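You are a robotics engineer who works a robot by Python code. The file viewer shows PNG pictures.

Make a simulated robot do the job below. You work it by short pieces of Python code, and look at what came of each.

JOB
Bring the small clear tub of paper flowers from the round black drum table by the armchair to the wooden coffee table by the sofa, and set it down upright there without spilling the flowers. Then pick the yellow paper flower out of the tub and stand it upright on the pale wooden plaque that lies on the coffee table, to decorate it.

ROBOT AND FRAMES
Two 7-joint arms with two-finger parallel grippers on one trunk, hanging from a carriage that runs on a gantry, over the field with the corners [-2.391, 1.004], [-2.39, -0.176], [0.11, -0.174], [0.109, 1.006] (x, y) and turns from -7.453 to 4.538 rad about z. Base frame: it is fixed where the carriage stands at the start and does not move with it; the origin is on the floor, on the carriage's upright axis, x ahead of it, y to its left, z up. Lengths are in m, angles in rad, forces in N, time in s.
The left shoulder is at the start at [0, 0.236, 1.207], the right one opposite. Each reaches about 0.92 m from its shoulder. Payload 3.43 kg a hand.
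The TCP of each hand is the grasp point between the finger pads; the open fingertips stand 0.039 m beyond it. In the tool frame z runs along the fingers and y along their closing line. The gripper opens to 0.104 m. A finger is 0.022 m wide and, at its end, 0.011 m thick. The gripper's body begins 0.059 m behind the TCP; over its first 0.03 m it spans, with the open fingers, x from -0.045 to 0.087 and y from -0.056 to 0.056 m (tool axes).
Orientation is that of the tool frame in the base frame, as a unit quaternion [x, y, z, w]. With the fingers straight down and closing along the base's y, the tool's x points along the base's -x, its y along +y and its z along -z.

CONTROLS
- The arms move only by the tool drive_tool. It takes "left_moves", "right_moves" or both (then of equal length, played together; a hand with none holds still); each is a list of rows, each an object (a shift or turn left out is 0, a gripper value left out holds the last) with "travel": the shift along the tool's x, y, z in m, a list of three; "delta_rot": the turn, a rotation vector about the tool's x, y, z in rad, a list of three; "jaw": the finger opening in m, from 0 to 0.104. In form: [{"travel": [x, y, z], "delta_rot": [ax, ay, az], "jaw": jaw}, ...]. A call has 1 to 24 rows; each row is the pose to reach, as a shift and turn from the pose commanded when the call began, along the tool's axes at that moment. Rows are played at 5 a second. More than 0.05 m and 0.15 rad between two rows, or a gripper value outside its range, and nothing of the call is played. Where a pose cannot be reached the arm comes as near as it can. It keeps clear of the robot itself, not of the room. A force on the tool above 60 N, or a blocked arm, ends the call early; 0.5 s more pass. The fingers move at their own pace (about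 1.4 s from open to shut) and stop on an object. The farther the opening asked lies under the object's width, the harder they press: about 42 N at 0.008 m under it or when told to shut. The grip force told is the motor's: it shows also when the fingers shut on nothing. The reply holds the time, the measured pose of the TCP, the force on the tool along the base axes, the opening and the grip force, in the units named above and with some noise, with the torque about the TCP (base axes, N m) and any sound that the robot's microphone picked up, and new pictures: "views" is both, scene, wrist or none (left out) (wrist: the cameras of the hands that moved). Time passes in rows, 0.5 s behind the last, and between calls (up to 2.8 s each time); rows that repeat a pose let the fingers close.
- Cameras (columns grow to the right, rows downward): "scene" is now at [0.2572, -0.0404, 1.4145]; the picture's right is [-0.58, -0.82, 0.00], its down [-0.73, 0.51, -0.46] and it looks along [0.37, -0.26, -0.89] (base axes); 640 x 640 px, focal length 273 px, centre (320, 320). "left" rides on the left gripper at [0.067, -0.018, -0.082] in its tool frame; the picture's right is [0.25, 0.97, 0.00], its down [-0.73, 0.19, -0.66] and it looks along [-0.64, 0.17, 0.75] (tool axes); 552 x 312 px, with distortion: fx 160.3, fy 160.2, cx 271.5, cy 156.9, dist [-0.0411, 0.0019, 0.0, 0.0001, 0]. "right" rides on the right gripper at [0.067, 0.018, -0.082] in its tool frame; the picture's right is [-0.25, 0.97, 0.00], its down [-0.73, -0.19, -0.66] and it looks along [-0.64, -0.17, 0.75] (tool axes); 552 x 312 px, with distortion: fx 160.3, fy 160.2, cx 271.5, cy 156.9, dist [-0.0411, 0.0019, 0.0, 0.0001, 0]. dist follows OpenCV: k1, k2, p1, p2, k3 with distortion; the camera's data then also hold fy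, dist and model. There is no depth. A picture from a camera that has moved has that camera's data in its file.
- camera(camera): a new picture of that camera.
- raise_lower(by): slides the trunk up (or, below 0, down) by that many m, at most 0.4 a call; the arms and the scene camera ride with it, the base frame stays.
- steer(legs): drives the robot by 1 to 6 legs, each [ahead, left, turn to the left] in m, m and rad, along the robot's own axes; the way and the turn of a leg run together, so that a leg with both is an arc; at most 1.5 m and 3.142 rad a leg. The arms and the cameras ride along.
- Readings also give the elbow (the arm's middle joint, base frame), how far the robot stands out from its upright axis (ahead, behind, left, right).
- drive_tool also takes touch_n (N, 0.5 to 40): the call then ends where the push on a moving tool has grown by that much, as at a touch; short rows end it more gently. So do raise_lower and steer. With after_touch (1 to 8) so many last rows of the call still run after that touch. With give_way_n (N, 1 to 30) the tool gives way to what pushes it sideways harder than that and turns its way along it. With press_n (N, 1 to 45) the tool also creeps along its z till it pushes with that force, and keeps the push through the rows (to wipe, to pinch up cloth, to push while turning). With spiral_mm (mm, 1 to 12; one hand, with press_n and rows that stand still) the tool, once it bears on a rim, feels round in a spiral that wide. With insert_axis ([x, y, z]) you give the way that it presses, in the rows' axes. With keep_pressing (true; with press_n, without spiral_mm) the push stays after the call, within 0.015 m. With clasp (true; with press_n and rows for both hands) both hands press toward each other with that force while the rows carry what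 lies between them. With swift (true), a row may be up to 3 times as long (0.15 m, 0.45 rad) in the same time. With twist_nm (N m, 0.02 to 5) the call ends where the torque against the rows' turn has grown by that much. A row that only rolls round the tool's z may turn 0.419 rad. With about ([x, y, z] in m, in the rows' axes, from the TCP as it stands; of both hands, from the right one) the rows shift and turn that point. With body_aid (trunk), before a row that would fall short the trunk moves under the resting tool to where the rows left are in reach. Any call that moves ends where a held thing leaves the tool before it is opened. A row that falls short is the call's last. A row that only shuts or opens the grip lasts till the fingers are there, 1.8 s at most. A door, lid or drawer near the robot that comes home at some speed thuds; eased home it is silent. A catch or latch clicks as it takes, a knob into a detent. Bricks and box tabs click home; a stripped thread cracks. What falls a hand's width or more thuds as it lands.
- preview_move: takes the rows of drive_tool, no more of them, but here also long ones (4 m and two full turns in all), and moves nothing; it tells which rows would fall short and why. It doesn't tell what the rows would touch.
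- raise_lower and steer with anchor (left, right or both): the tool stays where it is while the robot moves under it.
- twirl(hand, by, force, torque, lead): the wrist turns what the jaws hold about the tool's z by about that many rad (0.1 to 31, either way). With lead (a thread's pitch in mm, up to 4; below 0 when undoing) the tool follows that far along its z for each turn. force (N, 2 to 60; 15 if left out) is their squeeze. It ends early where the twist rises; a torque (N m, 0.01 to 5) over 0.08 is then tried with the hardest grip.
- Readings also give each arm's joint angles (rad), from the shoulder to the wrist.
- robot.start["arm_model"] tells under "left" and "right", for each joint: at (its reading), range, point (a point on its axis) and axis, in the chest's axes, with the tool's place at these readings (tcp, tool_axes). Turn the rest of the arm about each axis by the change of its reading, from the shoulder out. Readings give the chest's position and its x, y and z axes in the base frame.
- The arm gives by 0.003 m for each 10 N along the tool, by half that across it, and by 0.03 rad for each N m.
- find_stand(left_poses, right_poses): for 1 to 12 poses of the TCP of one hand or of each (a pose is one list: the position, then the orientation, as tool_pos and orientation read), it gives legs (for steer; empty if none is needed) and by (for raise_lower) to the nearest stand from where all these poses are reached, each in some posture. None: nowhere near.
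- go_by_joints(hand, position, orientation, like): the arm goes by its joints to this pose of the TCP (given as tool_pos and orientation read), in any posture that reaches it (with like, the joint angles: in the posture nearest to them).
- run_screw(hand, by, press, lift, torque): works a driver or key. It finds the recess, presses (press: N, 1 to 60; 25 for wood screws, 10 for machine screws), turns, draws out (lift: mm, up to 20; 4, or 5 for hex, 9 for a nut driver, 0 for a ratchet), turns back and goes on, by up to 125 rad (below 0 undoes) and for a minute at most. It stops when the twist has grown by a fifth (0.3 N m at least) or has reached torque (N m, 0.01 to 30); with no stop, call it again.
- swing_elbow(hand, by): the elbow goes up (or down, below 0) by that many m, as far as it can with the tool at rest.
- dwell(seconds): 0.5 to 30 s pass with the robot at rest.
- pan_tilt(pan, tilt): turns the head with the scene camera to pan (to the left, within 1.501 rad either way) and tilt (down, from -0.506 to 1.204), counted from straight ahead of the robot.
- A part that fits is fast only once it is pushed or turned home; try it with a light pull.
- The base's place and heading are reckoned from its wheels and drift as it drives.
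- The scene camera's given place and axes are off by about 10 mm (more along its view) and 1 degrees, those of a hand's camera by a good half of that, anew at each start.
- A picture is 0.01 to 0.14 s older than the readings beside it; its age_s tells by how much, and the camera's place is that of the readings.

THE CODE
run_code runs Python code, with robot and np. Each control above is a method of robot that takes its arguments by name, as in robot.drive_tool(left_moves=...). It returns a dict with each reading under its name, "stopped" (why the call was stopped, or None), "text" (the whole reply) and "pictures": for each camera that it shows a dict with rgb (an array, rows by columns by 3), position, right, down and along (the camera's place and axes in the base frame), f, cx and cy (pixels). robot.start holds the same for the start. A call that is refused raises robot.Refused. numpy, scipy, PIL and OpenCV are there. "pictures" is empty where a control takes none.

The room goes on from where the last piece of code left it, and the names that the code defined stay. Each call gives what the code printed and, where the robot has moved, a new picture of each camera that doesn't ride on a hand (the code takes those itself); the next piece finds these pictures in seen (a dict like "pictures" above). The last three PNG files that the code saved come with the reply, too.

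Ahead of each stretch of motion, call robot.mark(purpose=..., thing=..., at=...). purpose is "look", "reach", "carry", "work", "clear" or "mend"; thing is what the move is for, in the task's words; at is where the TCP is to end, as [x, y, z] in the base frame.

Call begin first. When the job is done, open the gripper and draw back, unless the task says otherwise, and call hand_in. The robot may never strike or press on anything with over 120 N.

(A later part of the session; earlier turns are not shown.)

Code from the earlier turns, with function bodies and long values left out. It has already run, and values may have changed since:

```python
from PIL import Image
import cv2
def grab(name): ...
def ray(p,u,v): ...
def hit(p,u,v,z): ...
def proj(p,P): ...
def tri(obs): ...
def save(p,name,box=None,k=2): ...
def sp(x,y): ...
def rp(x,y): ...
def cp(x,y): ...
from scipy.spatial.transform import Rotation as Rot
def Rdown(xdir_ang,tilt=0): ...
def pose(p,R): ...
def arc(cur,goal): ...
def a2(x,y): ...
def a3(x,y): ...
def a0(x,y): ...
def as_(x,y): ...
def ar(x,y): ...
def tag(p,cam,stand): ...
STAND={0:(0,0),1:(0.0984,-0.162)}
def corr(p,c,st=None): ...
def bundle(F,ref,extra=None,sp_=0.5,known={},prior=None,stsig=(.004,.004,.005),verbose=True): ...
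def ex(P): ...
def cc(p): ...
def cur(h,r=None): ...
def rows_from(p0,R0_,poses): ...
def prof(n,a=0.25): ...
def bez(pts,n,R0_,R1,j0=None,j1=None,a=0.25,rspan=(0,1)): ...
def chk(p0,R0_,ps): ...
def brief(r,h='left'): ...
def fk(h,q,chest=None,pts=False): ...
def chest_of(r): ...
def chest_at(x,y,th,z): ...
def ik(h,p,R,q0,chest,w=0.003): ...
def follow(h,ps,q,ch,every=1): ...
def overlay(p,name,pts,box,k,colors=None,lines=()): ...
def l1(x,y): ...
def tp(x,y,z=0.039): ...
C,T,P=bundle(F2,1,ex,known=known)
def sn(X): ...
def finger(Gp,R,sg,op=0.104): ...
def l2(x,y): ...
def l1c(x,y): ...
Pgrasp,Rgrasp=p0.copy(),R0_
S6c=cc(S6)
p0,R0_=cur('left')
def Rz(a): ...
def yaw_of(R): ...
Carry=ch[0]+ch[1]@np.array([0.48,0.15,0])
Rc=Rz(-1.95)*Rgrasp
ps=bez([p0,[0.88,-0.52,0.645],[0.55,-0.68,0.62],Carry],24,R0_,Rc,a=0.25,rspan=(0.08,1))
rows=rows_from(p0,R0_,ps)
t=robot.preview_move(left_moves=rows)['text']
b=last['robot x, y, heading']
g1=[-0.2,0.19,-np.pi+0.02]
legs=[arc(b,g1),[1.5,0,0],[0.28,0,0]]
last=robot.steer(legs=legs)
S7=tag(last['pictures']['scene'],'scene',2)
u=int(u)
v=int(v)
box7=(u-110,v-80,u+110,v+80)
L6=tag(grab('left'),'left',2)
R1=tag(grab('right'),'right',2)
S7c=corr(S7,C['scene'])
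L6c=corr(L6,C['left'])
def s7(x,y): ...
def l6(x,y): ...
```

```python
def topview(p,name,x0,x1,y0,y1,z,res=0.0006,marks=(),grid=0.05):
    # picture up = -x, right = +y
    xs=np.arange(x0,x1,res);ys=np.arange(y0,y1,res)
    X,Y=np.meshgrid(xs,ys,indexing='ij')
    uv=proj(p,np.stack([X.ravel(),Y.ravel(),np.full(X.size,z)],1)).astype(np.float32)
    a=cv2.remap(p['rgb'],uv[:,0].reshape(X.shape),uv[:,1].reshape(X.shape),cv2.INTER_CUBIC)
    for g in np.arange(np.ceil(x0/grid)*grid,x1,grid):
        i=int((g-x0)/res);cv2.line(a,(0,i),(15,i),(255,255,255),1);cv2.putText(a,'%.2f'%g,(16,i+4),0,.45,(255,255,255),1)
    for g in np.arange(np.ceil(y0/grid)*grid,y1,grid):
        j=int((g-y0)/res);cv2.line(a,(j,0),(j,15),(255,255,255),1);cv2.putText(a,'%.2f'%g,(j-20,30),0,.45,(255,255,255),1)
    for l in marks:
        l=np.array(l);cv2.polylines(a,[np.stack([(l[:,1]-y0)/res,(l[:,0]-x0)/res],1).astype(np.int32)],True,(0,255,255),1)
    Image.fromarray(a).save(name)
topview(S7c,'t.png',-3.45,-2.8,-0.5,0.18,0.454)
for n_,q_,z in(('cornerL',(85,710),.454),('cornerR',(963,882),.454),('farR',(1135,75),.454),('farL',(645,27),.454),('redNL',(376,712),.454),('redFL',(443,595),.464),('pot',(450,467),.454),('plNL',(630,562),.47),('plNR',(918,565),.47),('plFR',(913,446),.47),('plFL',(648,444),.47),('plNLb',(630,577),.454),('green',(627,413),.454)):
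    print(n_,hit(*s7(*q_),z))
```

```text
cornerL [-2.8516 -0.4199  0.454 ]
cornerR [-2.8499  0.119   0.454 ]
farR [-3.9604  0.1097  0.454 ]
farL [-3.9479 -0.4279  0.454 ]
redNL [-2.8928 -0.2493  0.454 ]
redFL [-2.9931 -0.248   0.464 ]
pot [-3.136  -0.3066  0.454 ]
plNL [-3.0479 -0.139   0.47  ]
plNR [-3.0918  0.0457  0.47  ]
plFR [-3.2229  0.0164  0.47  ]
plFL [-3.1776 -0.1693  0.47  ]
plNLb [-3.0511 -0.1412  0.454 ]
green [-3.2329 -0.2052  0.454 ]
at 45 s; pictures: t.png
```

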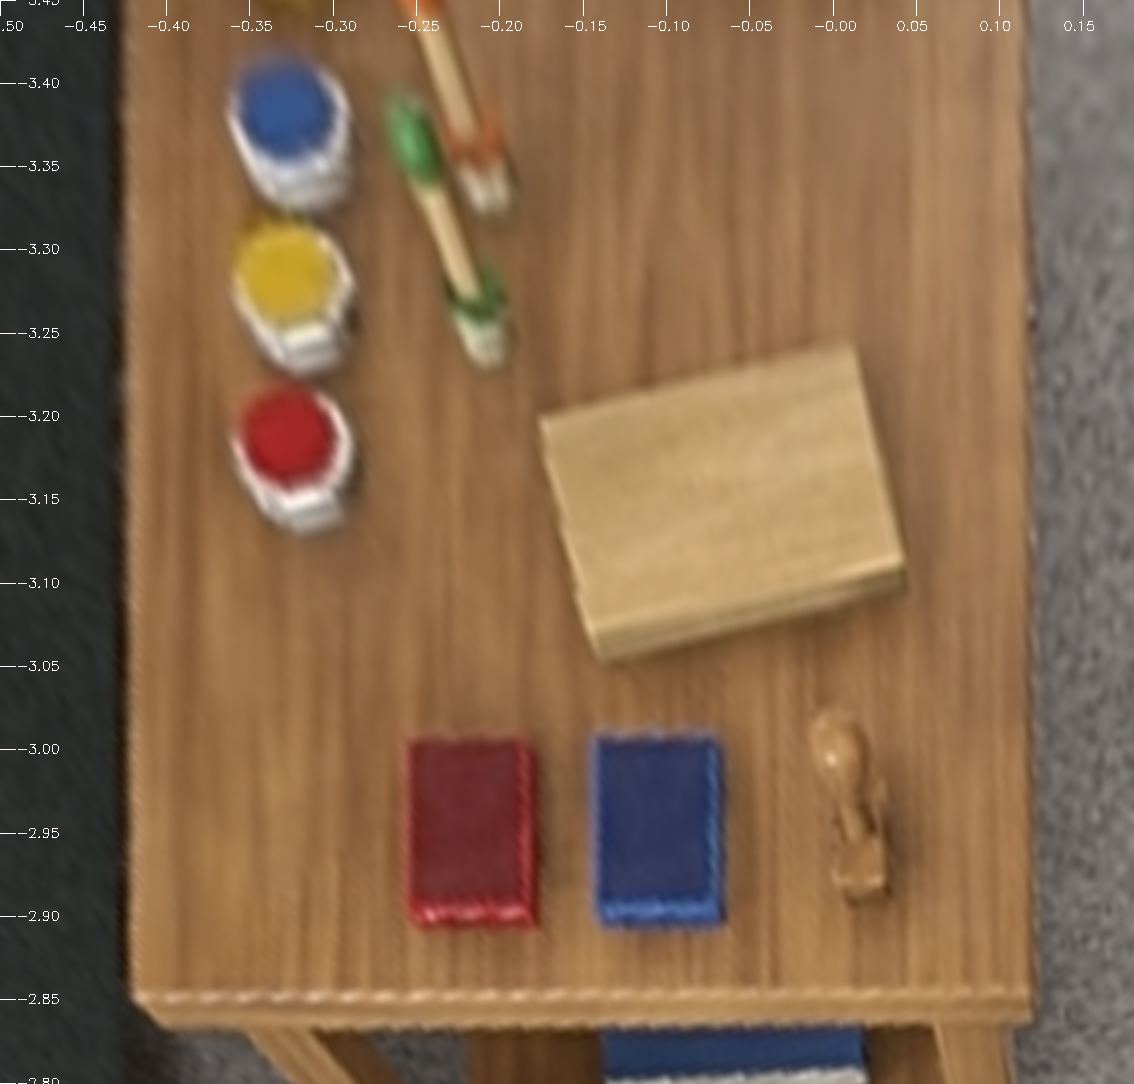

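```python
p0,R0_=cur('left');ch0=chest_of(last);q0=np.array(last['left_joint angles']);print(ch0[0],yaw_of(R0_))
ploc=ch0[1].T@(p0-ch0[0]);Rloc=Rot.from_matrix(ch0[1].T)*R0_
Rset=Rz(np.pi-yaw_of(Rgrasp))*Rgrasp
Tset=np.array([-2.99+0.049,-0.328,0.454+0.055])
Rv=Rdown(np.pi)
for st in((-2.38,-0.03,-3.99),(-2.38,-0.06,-3.9)):
    ch=chest_at(*st,ch0[0][2]);pa=ch[0]+ch[1]@ploc;Ra=Rot.from_matrix(ch[1])*Rloc
    print(st,pa,np.degrees(yaw_of(Ra)))
    A_=Tset+[0,0,0.05]
    ps=bez([pa,[-2.93,0.0,0.61],[-2.95,-0.3,0.61],A_],16,Ra,Rset)
    q=follow('left',ps,q0,ch,3)
    follow('left',[(Tset,Rset,0),([-2.98,-0.328,0.58],Rv,0),([-2.99,-0.328,0.54],Rv,0),([-2.99,-0.328,0.63],Rv,0),([-3.05,-0.2,0.63],Rv,0),([-3.135,-0.06,0.6],Rv,0),([-3.135,-0.06,0.555],Rv,0),([-3.1,-0.06,0.65],Rv,0)],q,ch)
```

```text
[-1.9755  0.1932  0.9303] -1.6866356354325356
(-2.38, -0.03, -3.99) [-2.8116  0.2324  0.6098] -144.62129131967765
1 [-2.814  0.228  0.61 ] [-0.32 -0.19  1.23  0.86  0.65 -2.55 -0.47] 0.0 0.0 elbow [-2.607 -0.068  0.722]
4 [-2.852  0.143  0.61 ] [-0.16 -0.45  1.23  1.2   0.61 -2.5  -0.78] 0.0 0.0 elbow [-2.594 -0.127  0.696]
7 [-2.897  0.002  0.608] [ 0.18 -0.71  1.1   1.65  0.54 -2.32 -1.37] 0.0 0.0 elbow [-2.55  -0.191  0.673]
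10 [-2.927 -0.142  0.603] [ 0.65 -0.78  0.96  1.87  0.6  -2.13 -2.05] 0.0 0.0 elbow [-2.509 -0.195  0.663]
13 [-2.942 -0.282  0.584] [ 1.14 -0.67  0.88  1.81  0.79 -2.07 -2.65] 0.0 0.0 elbow [-2.528 -0.177  0.653]
16 [-2.941 -0.328  0.559] [ 1.28 -0.61  0.83  1.75  0.82 -2.03 -2.86] 0.0 0.0 elbow [-2.539 -0.178  0.648]
1 [-2.941 -0.328  0.509] [ 1.28 -0.59  0.73  1.71  0.74 -1.86 -2.97] 0.0 0.0 elbow [-2.529 -0.173  0.641]
2 [-2.98  -0.328  0.58 ] [ 1.17 -0.38  1.16  1.15  1.01 -2.53 -2.46] 0.0 0.0 elbow [-2.634 -0.212  0.693]
3 [-2.99  -0.328  0.54 ] [ 1.17 -0.32  1.04  1.14  0.9  -2.38 -2.56] 0.0 0.0 elbow [-2.637 -0.212  0.68 ]
4 [-2.99  -0.328  0.63 ] [ 1.17 -0.38  1.38  0.99  1.1  -2.65 -2.36] 0.0 0.0 elbow [-2.649 -0.216  0.724]
5 [-3.05 -0.2   0.63] [ 0.88 -0.2   1.32  0.83  1.04 -2.57 -2.13] 0.0 0.0 elbow [-2.688 -0.19   0.736]
6 [-3.135 -0.06   0.6  ] [ 0.63  0.33  0.92  0.57  0.83 -2.28 -2.1 ] 0.0 0.0 elbow [-2.769 -0.14   0.76 ]
7 [-3.135 -0.06   0.555] [ 0.63  0.32  0.83  0.59  0.75 -2.16 -2.18] 0.0 0.0 elbow [-2.766 -0.14   0.745]
8 [-3.1  -0.06  0.65] [ 0.62  0.15  1.21  0.55  0.96 -2.47 -1.95] 0.0 0.0 elbow [-2.742 -0.143  0.773]
(-2.38, -0.06, -3.9) [-2.8334  0.1625  0.6098] -139.46467116350024
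1 [-2.835  0.159  0.61 ] [-0.32 -0.18  1.23  0.86  0.64 -2.55 -0.48] 0.0 0.0 elbow [-2.603 -0.118  0.723]
4 [-2.871  0.085  0.61 ] [-0.17 -0.39  1.22  1.14  0.59 -2.49 -0.79] 0.0 0.0 elbow [-2.592 -0.165  0.699]
7 [-2.908 -0.039  0.608] [ 0.12 -0.62  1.12  1.53  0.54 -2.32 -1.35] 0.0 0.0 elbow [-2.556 -0.221  0.674]
10 [-2.932 -0.165  0.601] [ 0.5  -0.71  0.99  1.76  0.58 -2.14 -1.96] 0.0 0.0 elbow [-2.519 -0.237  0.663]
13 [-2.943 -0.288  0.582] [ 0.92 -0.66  0.9   1.78  0.73 -2.05 -2.54] 0.0 0.0 elbow [-2.518 -0.227  0.655]
16 [-2.941 -0.328  0.559] [ 1.05 -0.63  0.85  1.75  0.76 -1.99 -2.75] 0.0 0.0 elbow [-2.52  -0.225  0.65 ]
1 [-2.941 -0.328  0.509] [ 1.05 -0.61  0.75  1.71  0.68 -1.83 -2.85] 0.0 0.0 elbow [-2.51  -0.222  0.643]
2 [-2.98  -0.328  0.58 ] [ 0.98 -0.38  1.18  1.13  0.99 -2.51 -2.36] 0.0 0.0 elbow [-2.623 -0.249  0.695]
3 [-2.99  -0.328  0.54 ] [ 0.97 -0.32  1.06  1.12  0.89 -2.37 -2.47] 0.0 0.0 elbow [-2.627 -0.25   0.683]
4 [-2.99  -0.328  0.63 ] [ 0.97 -0.37  1.39  0.97  1.09 -2.63 -2.26] 0.0 0.0 elbow [-2.639 -0.252  0.726]
5 [-3.05 -0.2   0.63] [ 0.7  -0.12  1.28  0.78  1.01 -2.54 -2.07] 0.0 0.0 elbow [-2.687 -0.222  0.741]
6 [-3.135 -0.06   0.6  ] [ 0.48  0.48  0.79  0.5   0.79 -2.22 -2.07] 0.0 0.0 elbow [-2.773 -0.165  0.776]
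7 [-3.135 -0.06   0.555] [ 0.48  0.48  0.7   0.51  0.71 -2.09 -2.15] 0.0 0.0 elbow [-2.772 -0.165  0.76 ]
8 [-3.1  -0.06  0.65] [ 0.46  0.3   1.09  0.49  0.92 -2.41 -1.93] 0.0 0.0 elbow [-2.747 -0.169  0.784]
at 45 s; pictures: none, as the robot has not moved
```

```python
b=last['robot x, y, heading']
leg=arc(b,[-2.378,-0.055,2*np.pi-3.92]);print(leg)
robot.mark(purpose='carry',thing='small clear tub of paper flowers',at=[float(a) for a in Tset])
last=robot.steer(legs=[leg]);brief(last);print(last['robot x, y, heading'])
STAND[3]=tuple(last['robot x, y, heading'][:2])
S8=tag(last['pictures']['scene'],'scene',3)
last=robot.pan_tilt(pan=1.25,tilt=0.92)
S9=tag(last['pictures']['scene'],'scene',3)
L7=tag(grab('left'),'left',3);save(L7,'l.png',k=2.5)
S9c=corr(S9,C['scene'])
topview(S9c,'t.png',-3.45,-2.8,-0.5,0.18,0.454)
save(S9,'s.png',(180,160,500,460),4)
```

```text
[0.27756287156502435, 0.39243945921054507, -0.7668146928204136]
t 48.6 stop None pos [-2.8268, 0.174, 0.6104] q [-0.332, 0.926, -0.057, -0.167] F [-0.4, -0.3, -0.6] M [-0.01, -0.03, 0.05] open 0.0856 grip 25.4 j [-0.321, -0.175, 1.232, 0.848, 0.651, -2.553, -0.464] elbow [-2.6017, -0.1041, 0.7241]
[-2.379, -0.0592, 2.369]
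at 50 s; pictures: scene, l.png, t.png, s.png
```

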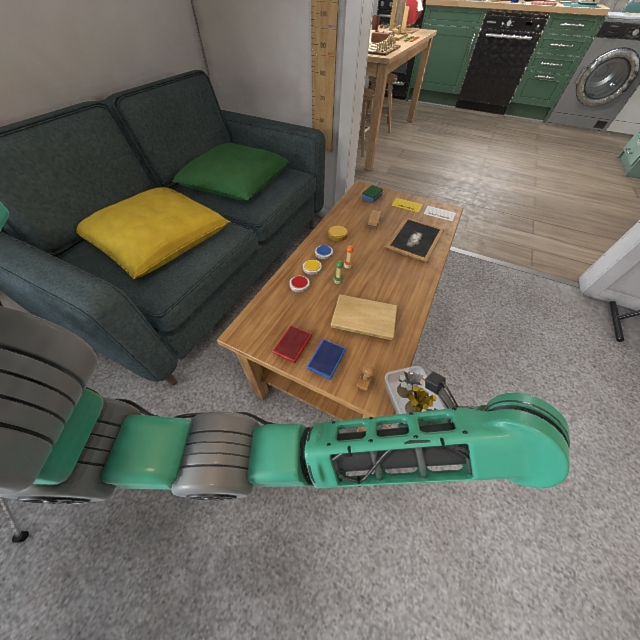

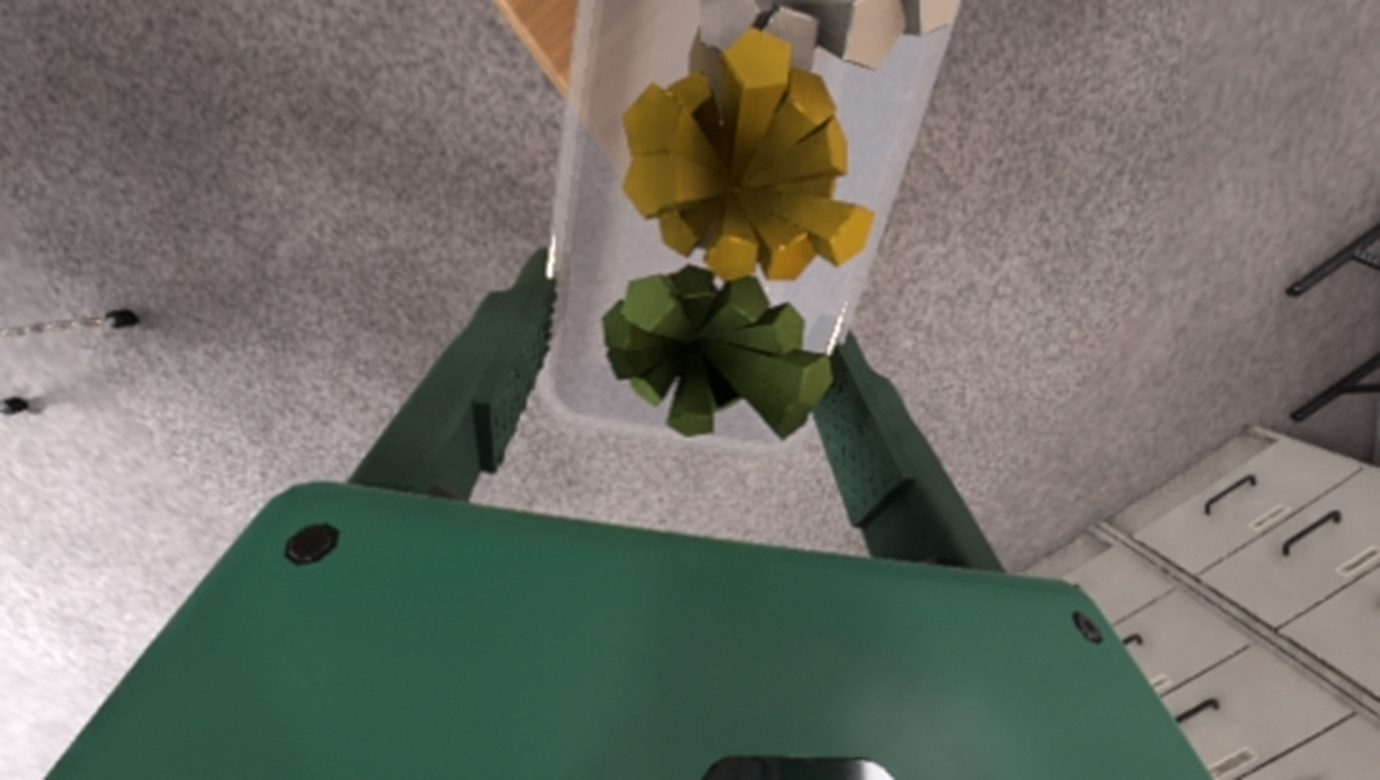

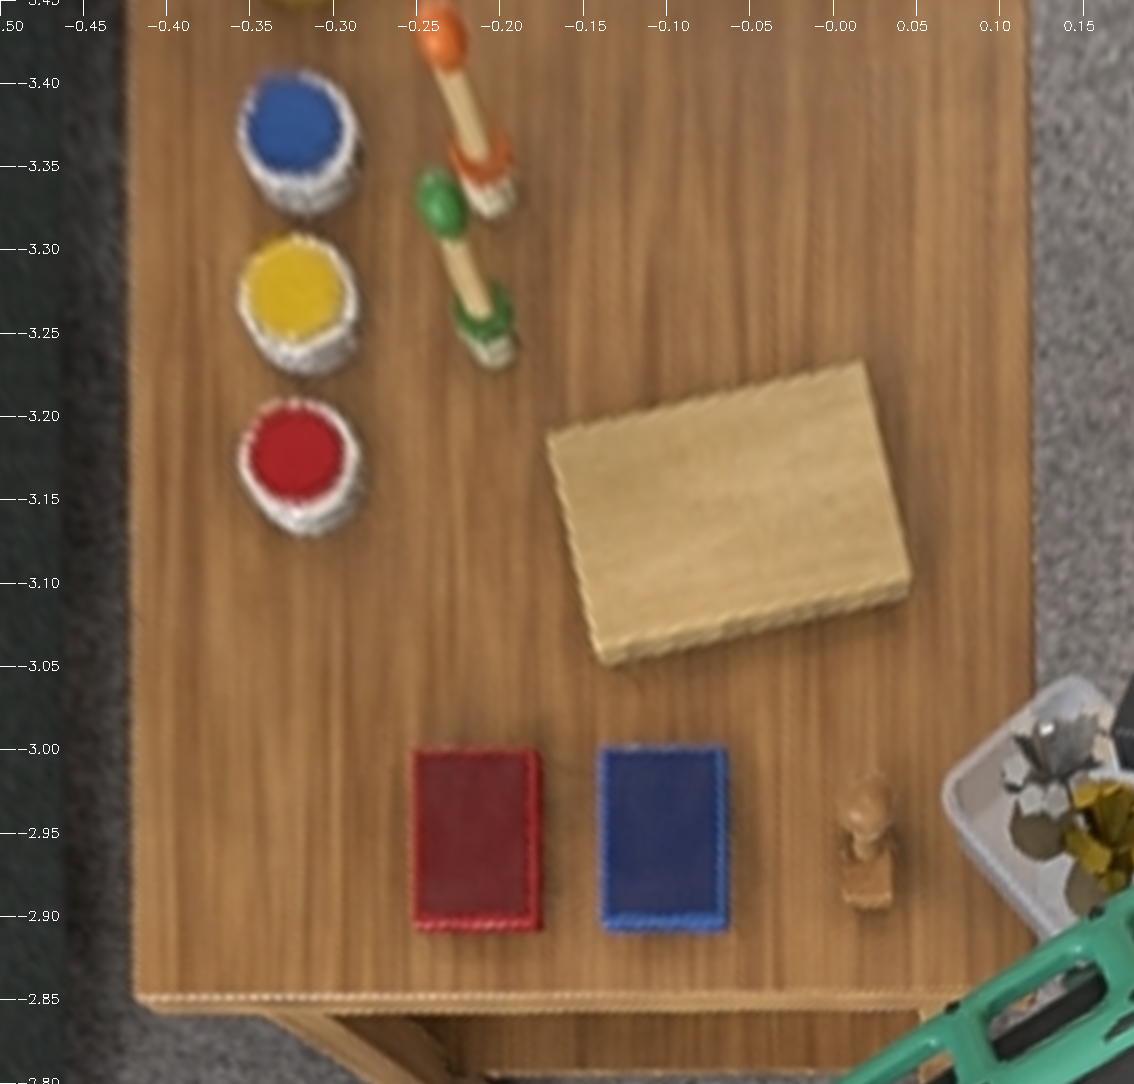

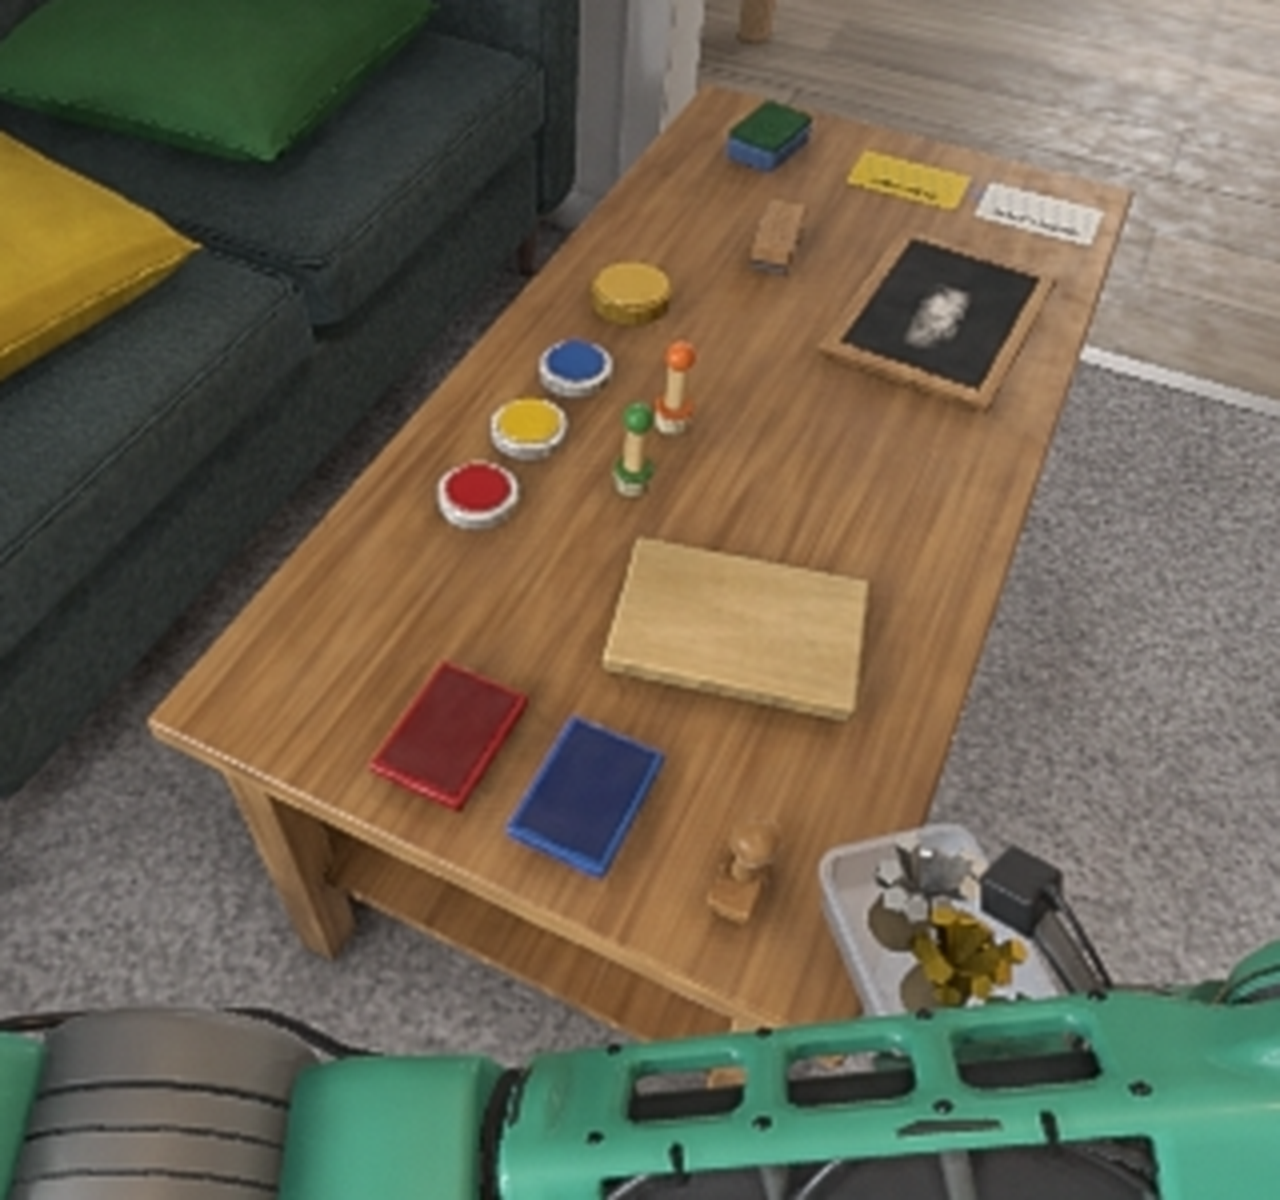

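```python
p0,R0_=cur('left')
Tset=np.array([-2.995+0.049,-0.326,0.454+0.055])
A_=Tset+[0,0,0.018]
ps=bez([p0,[-2.92,0.0,0.645],[-2.95,-0.31,0.64],[A_[0],A_[1],0.60],A_],22,R0_,Rset,a=0.35,rspan=(0,0.85));chk(p0,R0_,ps)
follow('left',ps,np.array(last['left_joint angles']),chest_of(last),2)
rows=rows_from(p0,R0_,ps)
t=robot.preview_move(left_moves=rows)['text'];print(t)
if 'every row' in t:
    robot.mark(purpose='carry',thing='small clear tub of paper flowers',at=[float(a) for a in Tset])
    last=robot.drive_tool(left_moves=rows,views='both');brief(last)
    L8=tag(last['pictures']['left'],'left',3);save(L8,'l.png',k=2.5)
    S10=tag(last['pictures']['scene'],'scene',3);save(S10,'s.png',(190,250,390,400),6)
    print((cur('left')[1]*Rset.inv()).as_rotvec())
```

```text
max step 0.03997931072485186 0.056673915344912895
1 [-2.827  0.173  0.611] [-0.32 -0.18  1.23  0.86  0.65 -2.55 -0.47] 0.0 0.0 elbow [-2.6   -0.108  0.723]
3 [-2.835  0.157  0.613] [-0.29 -0.23  1.25  0.91  0.65 -2.55 -0.53] 0.0 0.0 elbow [-2.599 -0.118  0.718]
5 [-2.852  0.119  0.619] [-0.22 -0.34  1.26  1.06  0.64 -2.55 -0.67] 0.0 0.0 elbow [-2.593 -0.142  0.708]
7 [-2.874  0.058  0.626] [-0.09 -0.49  1.23  1.29  0.62 -2.51 -0.93] 0.0 0.0 elbow [-2.58  -0.177  0.693]
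9 [-2.896 -0.018  0.63 ] [ 0.09 -0.62  1.17  1.54  0.6  -2.42 -1.27] 0.0 0.0 elbow [-2.558 -0.209  0.679]
11 [-2.914 -0.096  0.631] [ 0.32 -0.69  1.08  1.72  0.62 -2.33 -1.64] 0.0 0.0 elbow [-2.535 -0.226  0.669]
13 [-2.928 -0.175  0.626] [ 0.59 -0.7   1.    1.82  0.68 -2.24 -2.03] 0.0 0.0 elbow [-2.521 -0.227  0.662]
15 [-2.94  -0.252  0.613] [ 0.85 -0.65  0.94  1.82  0.77 -2.18 -2.39] 0.0 0.0 elbow [-2.523 -0.222  0.656]
17 [-2.945 -0.309  0.584] [ 1.03 -0.59  0.86  1.77  0.81 -2.1  -2.66] 0.0 0.0 elbow [-2.53  -0.22   0.649]
19 [-2.946 -0.325  0.546] [ 1.08 -0.57  0.78  1.74  0.75 -1.97 -2.77] 0.0 0.0 elbow [-2.525 -0.218  0.643]
21 [-2.946 -0.326  0.529] [ 1.08 -0.56  0.75  1.73  0.72 -1.91 -2.81] 0.0 0.0 elbow [-2.521 -0.217  0.64 ]
22 [-2.946 -0.326  0.527] [ 1.08 -0.56  0.74  1.73  0.72 -1.91 -2.81] 0.0 0.0 elbow [-2.521 -0.217  0.64 ]
every row is in reach
t 55.2 stop None pos [-2.947, -0.3261, 0.5278] q [0.0, 0.984, 0.002, -0.175] F [-1.0, 0.1, -0.6] M [0.0, -0.05, 0.02] open 0.0856 grip 25.1 j [1.075, -0.585, 0.782, 1.707, 0.719, -1.904, -2.812] elbow [-2.5237, -0.2157, 0.6413]
[ 0.0004 -0.0006  0.0006]
at 55 s; pictures: scene, l.png, s.png
```

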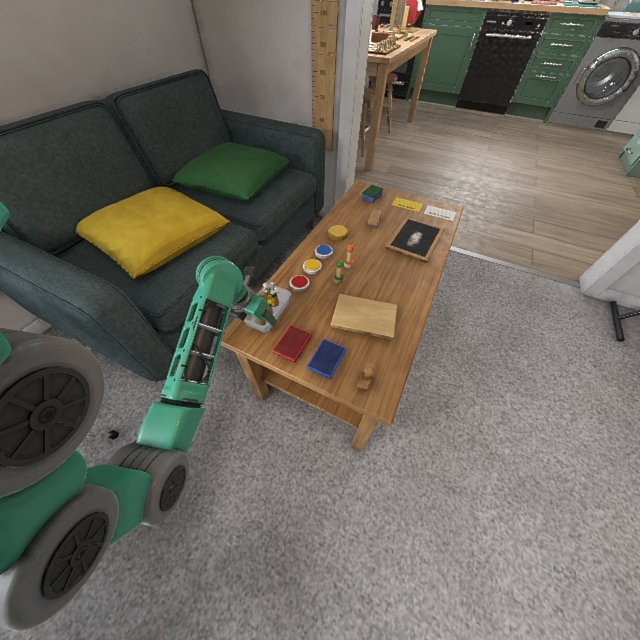

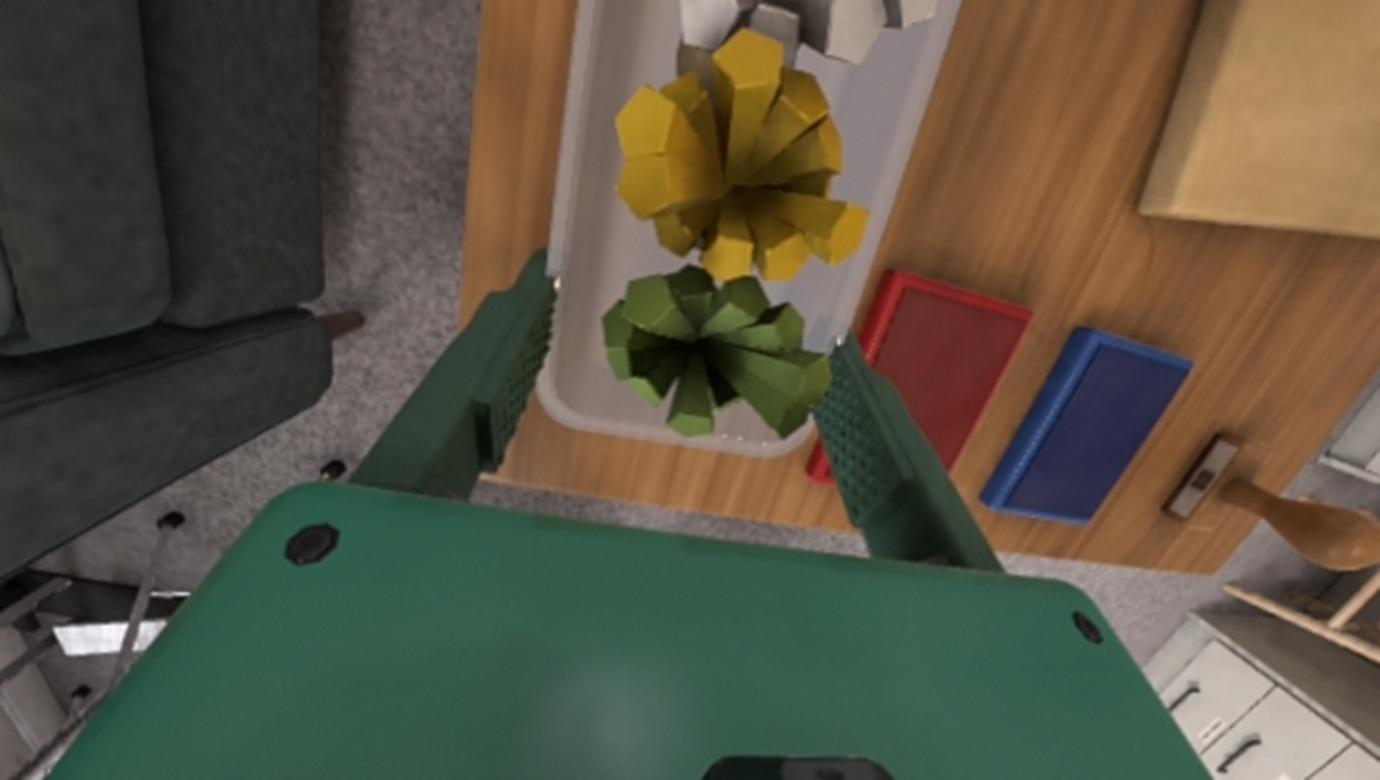

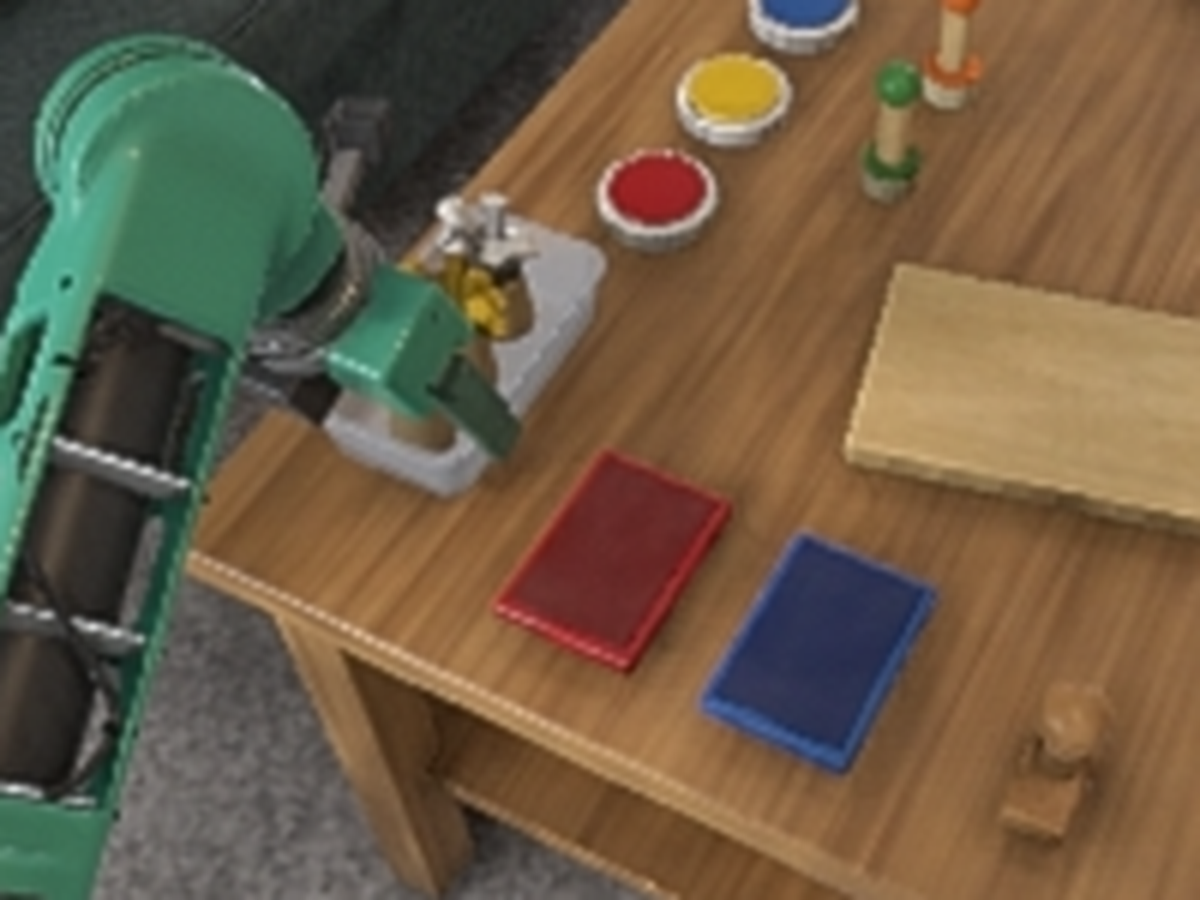

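```python
L8c=corr(L8,C['left']);S10c=corr(S10,C['scene'])
def l8(x,y): return (L8c,x/2.5-.5,y/2.5-.5)
def s10(x,y): return (S10c,190+x/6-.5,250+y/6-.5)
print('red FL top',tri([l8(897,271),s10(607,451)]),'red FR top',tri([l8(1031,312),s10(731,503)]))
print('blue FL',tri([l8(1085,328),s10(804,534)]),'plq NL top',tri([l8(1148,208),s10(847,446)]),'plq NL bot',tri([l8(1138,211),s10(847,462)]))
p0,R0_=cur('left')
dz=[0.003,0.007,0.011,0.014,0.016,0.018,0.020,0.022,0.024,0.026,0.028]
last=robot.drive_tool(left_moves=rows_from(p0,R0_,[(p0-[0,0,d],R0_,None) for d in dz]),touch_n=2.5,views='wrist');brief(last)
L9=tag(last['pictures']['left'],'left',3);save(L9,'l.png',k=2.5)
```

```text
red FL top (array([-2.9911, -0.245 ,  0.4679]), [array([ 0.2, -0.2]), array([-0.1,  0.1])]) red FR top (array([-2.9911, -0.1743,  0.4682]), [array([ 0.8, -0.6]), array([-0.2,  0.2])])
blue FL (array([-2.9927, -0.1352,  0.4641]), [array([ 1.8, -1.1]), array([-0.4,  0.5])]) plq NL top (array([-3.0479, -0.1386,  0.4667]), [array([ 3.1, -2.3]), array([-0.5,  0.8])]) plq NL bot (array([-3.0458, -0.1361,  0.4599]), [array([ 0.9, -0.7]), array([-0.2,  0.3])])
t 56.7 stop stopped in row 5 (left hand): the force on the tool changed by as much as was asked; the commanded pose now lies on the row's line, as far along as the tool got pos [-2.9467, -0.3262, 0.5179] q [0.0, 0.984, 0.001, -0.177] F [0.3, 0.1, 0.4] M [-0.06, 0.07, 0.04] open 0.0856 grip 25.5 j [1.079, -0.583, 0.761, 1.702, 0.7, -1.868, -2.836] elbow [-2.5152, -0.2175, 0.6415]
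at 57 s; pictures: scene, l.png
```

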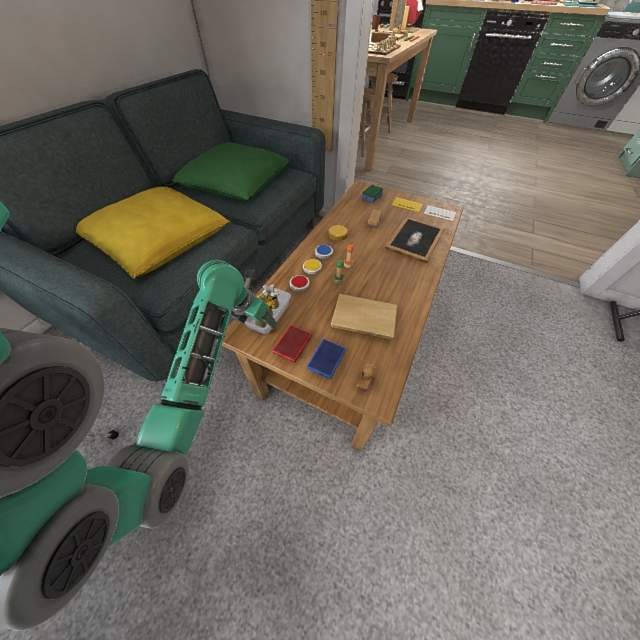

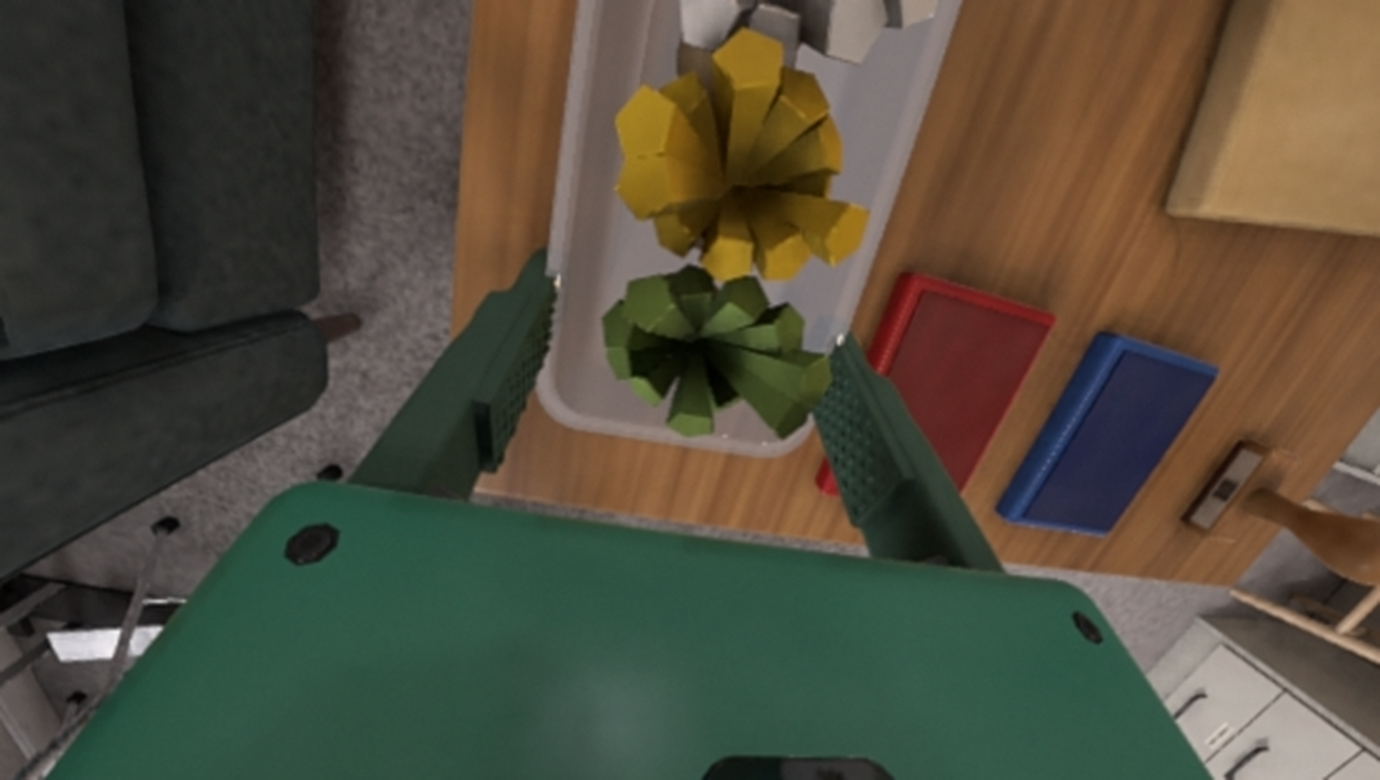

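```python
r=robot.camera(camera='left');print(r['text'])
def meanF(n=12):
    rs=[robot.camera(camera='left') for _ in range(n)]
    if 'left_contact_force' not in rs[0]: return None
    Fs=np.array([r['left_contact_force']+r['left_moment']+r['left_tool_pos'] for r in rs]);print(Fs.mean(0),Fs.std(0),rs[-1]['time_s'])
meanF()
S11=tag(grab('scene'),'scene',3);save(S11,'s.png',(225,270,315,350),12)
```

```text
taken
at 57 s; pictures: s.png
```

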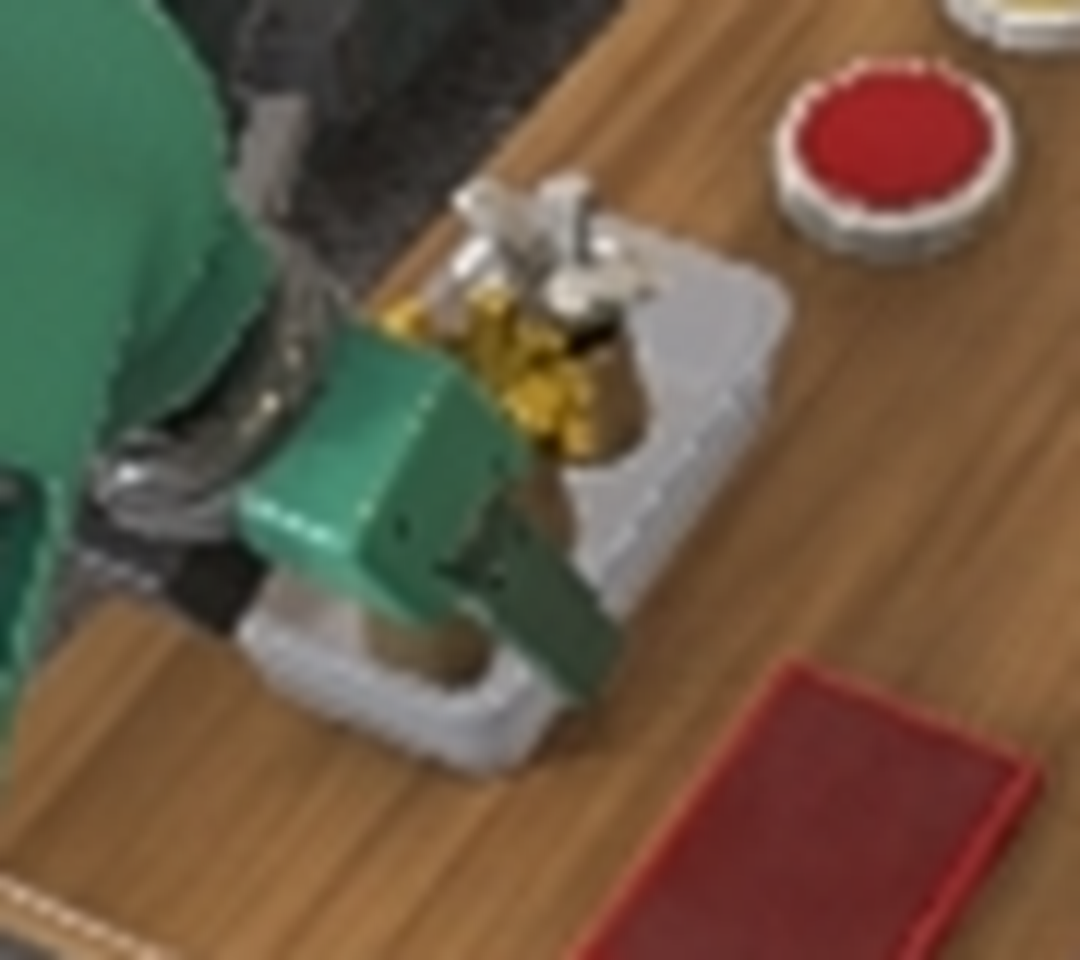

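```python
r=robot.dwell(seconds=1.0);print(r['text'])
```

```text
time_s: 57.7
left_tool_pos: [-2.9469, -0.3263, 0.518]
left_orientation: [0.0, 0.984, 0.002, -0.177]
left_contact_force: [0.3, 0.3, 1.2]
left_mean force: [0.12, 0.1, 0.4]
left_moment: [-0.04, 0.04, 0.0]
left_opening: 0.0856
left_grip_force: 24.8
left_joint angles: [1.079, -0.583, 0.763, 1.7, 0.702, -1.869, -2.834]
left_elbow: [-2.5181, -0.217, 0.64]
right_tool_pos: [-2.4698, 0.3364, 0.5439]
right_orientation: [0.926, -0.378, -0.001, 0.0]
right_contact_force: [0.1, -0.9, 0.2]
right_mean force: [-0.03, -0.01, -0.09]
right_moment: [0.02, 0.03, -0.04]
right_opening: 0.104
right_grip_force: 0.1
right_joint angles: [-0.065, -0.351, 0.407, 2.0, 1.869, 2.838, 1.934]
right_elbow: [-2.2054, 0.1095, 0.6148]
trunk travel left (down, up): [-0.02, 0.62]
robot x, y, heading: [-2.3792, -0.0593, 2.369]
stands out: [0.4, 0.126, 0.652, 0.311]
chest position: [-2.3753, -0.0557, 0.9269]
chest axes: [[-0.7145, 0.6996, 0.0], [-0.6996, -0.7145, 0.0], [0.0, 0.0, 1.0]]
head pan, tilt: [1.248, 0.922]
at 58 s; pictures: scene
```

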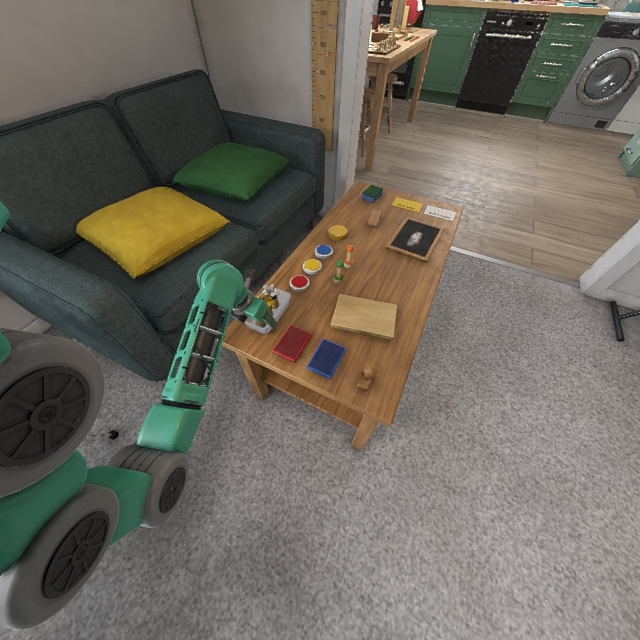

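```python
last=r
p0,R0_=cur('left');Pset,Rset_m=p0.copy(),R0_
robot.mark(purpose='clear',thing='small clear tub of paper flowers',at=[float(a) for a in p0])
last=robot.drive_tool(left_moves=[{'jaw':0.104}],views='wrist');brief(last)
L10=tag(last['pictures']['left'],'left',3);save(L10,'l0.png',k=2.5)
p0,R0_=cur('left')
PreF=np.array([-2.996,-0.328,0.575])
ps=bez([p0,p0+[0,0,0.04],PreF+[0.02,0,0.005],PreF],8,R0_,Rv,a=0.45,rspan=(0.15,1));chk(p0,R0_,ps)
ps=[(p,R,(0.085 if i>=5 else None)) for i,(p,R,_) in enumerate(ps)]
robot.mark(purpose='reach',thing='yellow paper flower',at=[-2.996,-0.328,0.547])
last=robot.drive_tool(left_moves=rows_from(p0,R0_,ps),views='both');brief(last)
L11=tag(last['pictures']['left'],'left',3);save(L11,'l.png',k=2.5)
S12=tag(last['pictures']['scene'],'scene',3);save(S12,'s.png',(225,270,315,350),12)
```

```text
t 58.7 stop None pos [-2.9469, -0.3263, 0.518] q [0.0, 0.984, 0.002, -0.177] F [-0.4, 0.4, 1.0] M [0.01, -0.02, 0.03] open 0.1038 grip 0.1 j [1.079, -0.583, 0.763, 1.7, 0.702, -1.869, -2.834] elbow [-2.5181, -0.217, 0.64]
max step 0.018691313351946976 0.09209598527097959
t 60.8 stop None pos [-2.9949, -0.328, 0.5729] q [-0.001, 1.0, 0.001, 0.003] F [0.5, -0.3, -0.4] M [0.0, 0.0, 0.02] open 0.0846 grip 0.1 j [1.002, -0.241, 1.049, 1.138, 1.026, -2.55, -2.342] elbow [-2.6431, -0.2461, 0.688]
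at 61 s; pictures: scene, l0.png, l.png, s.png
```

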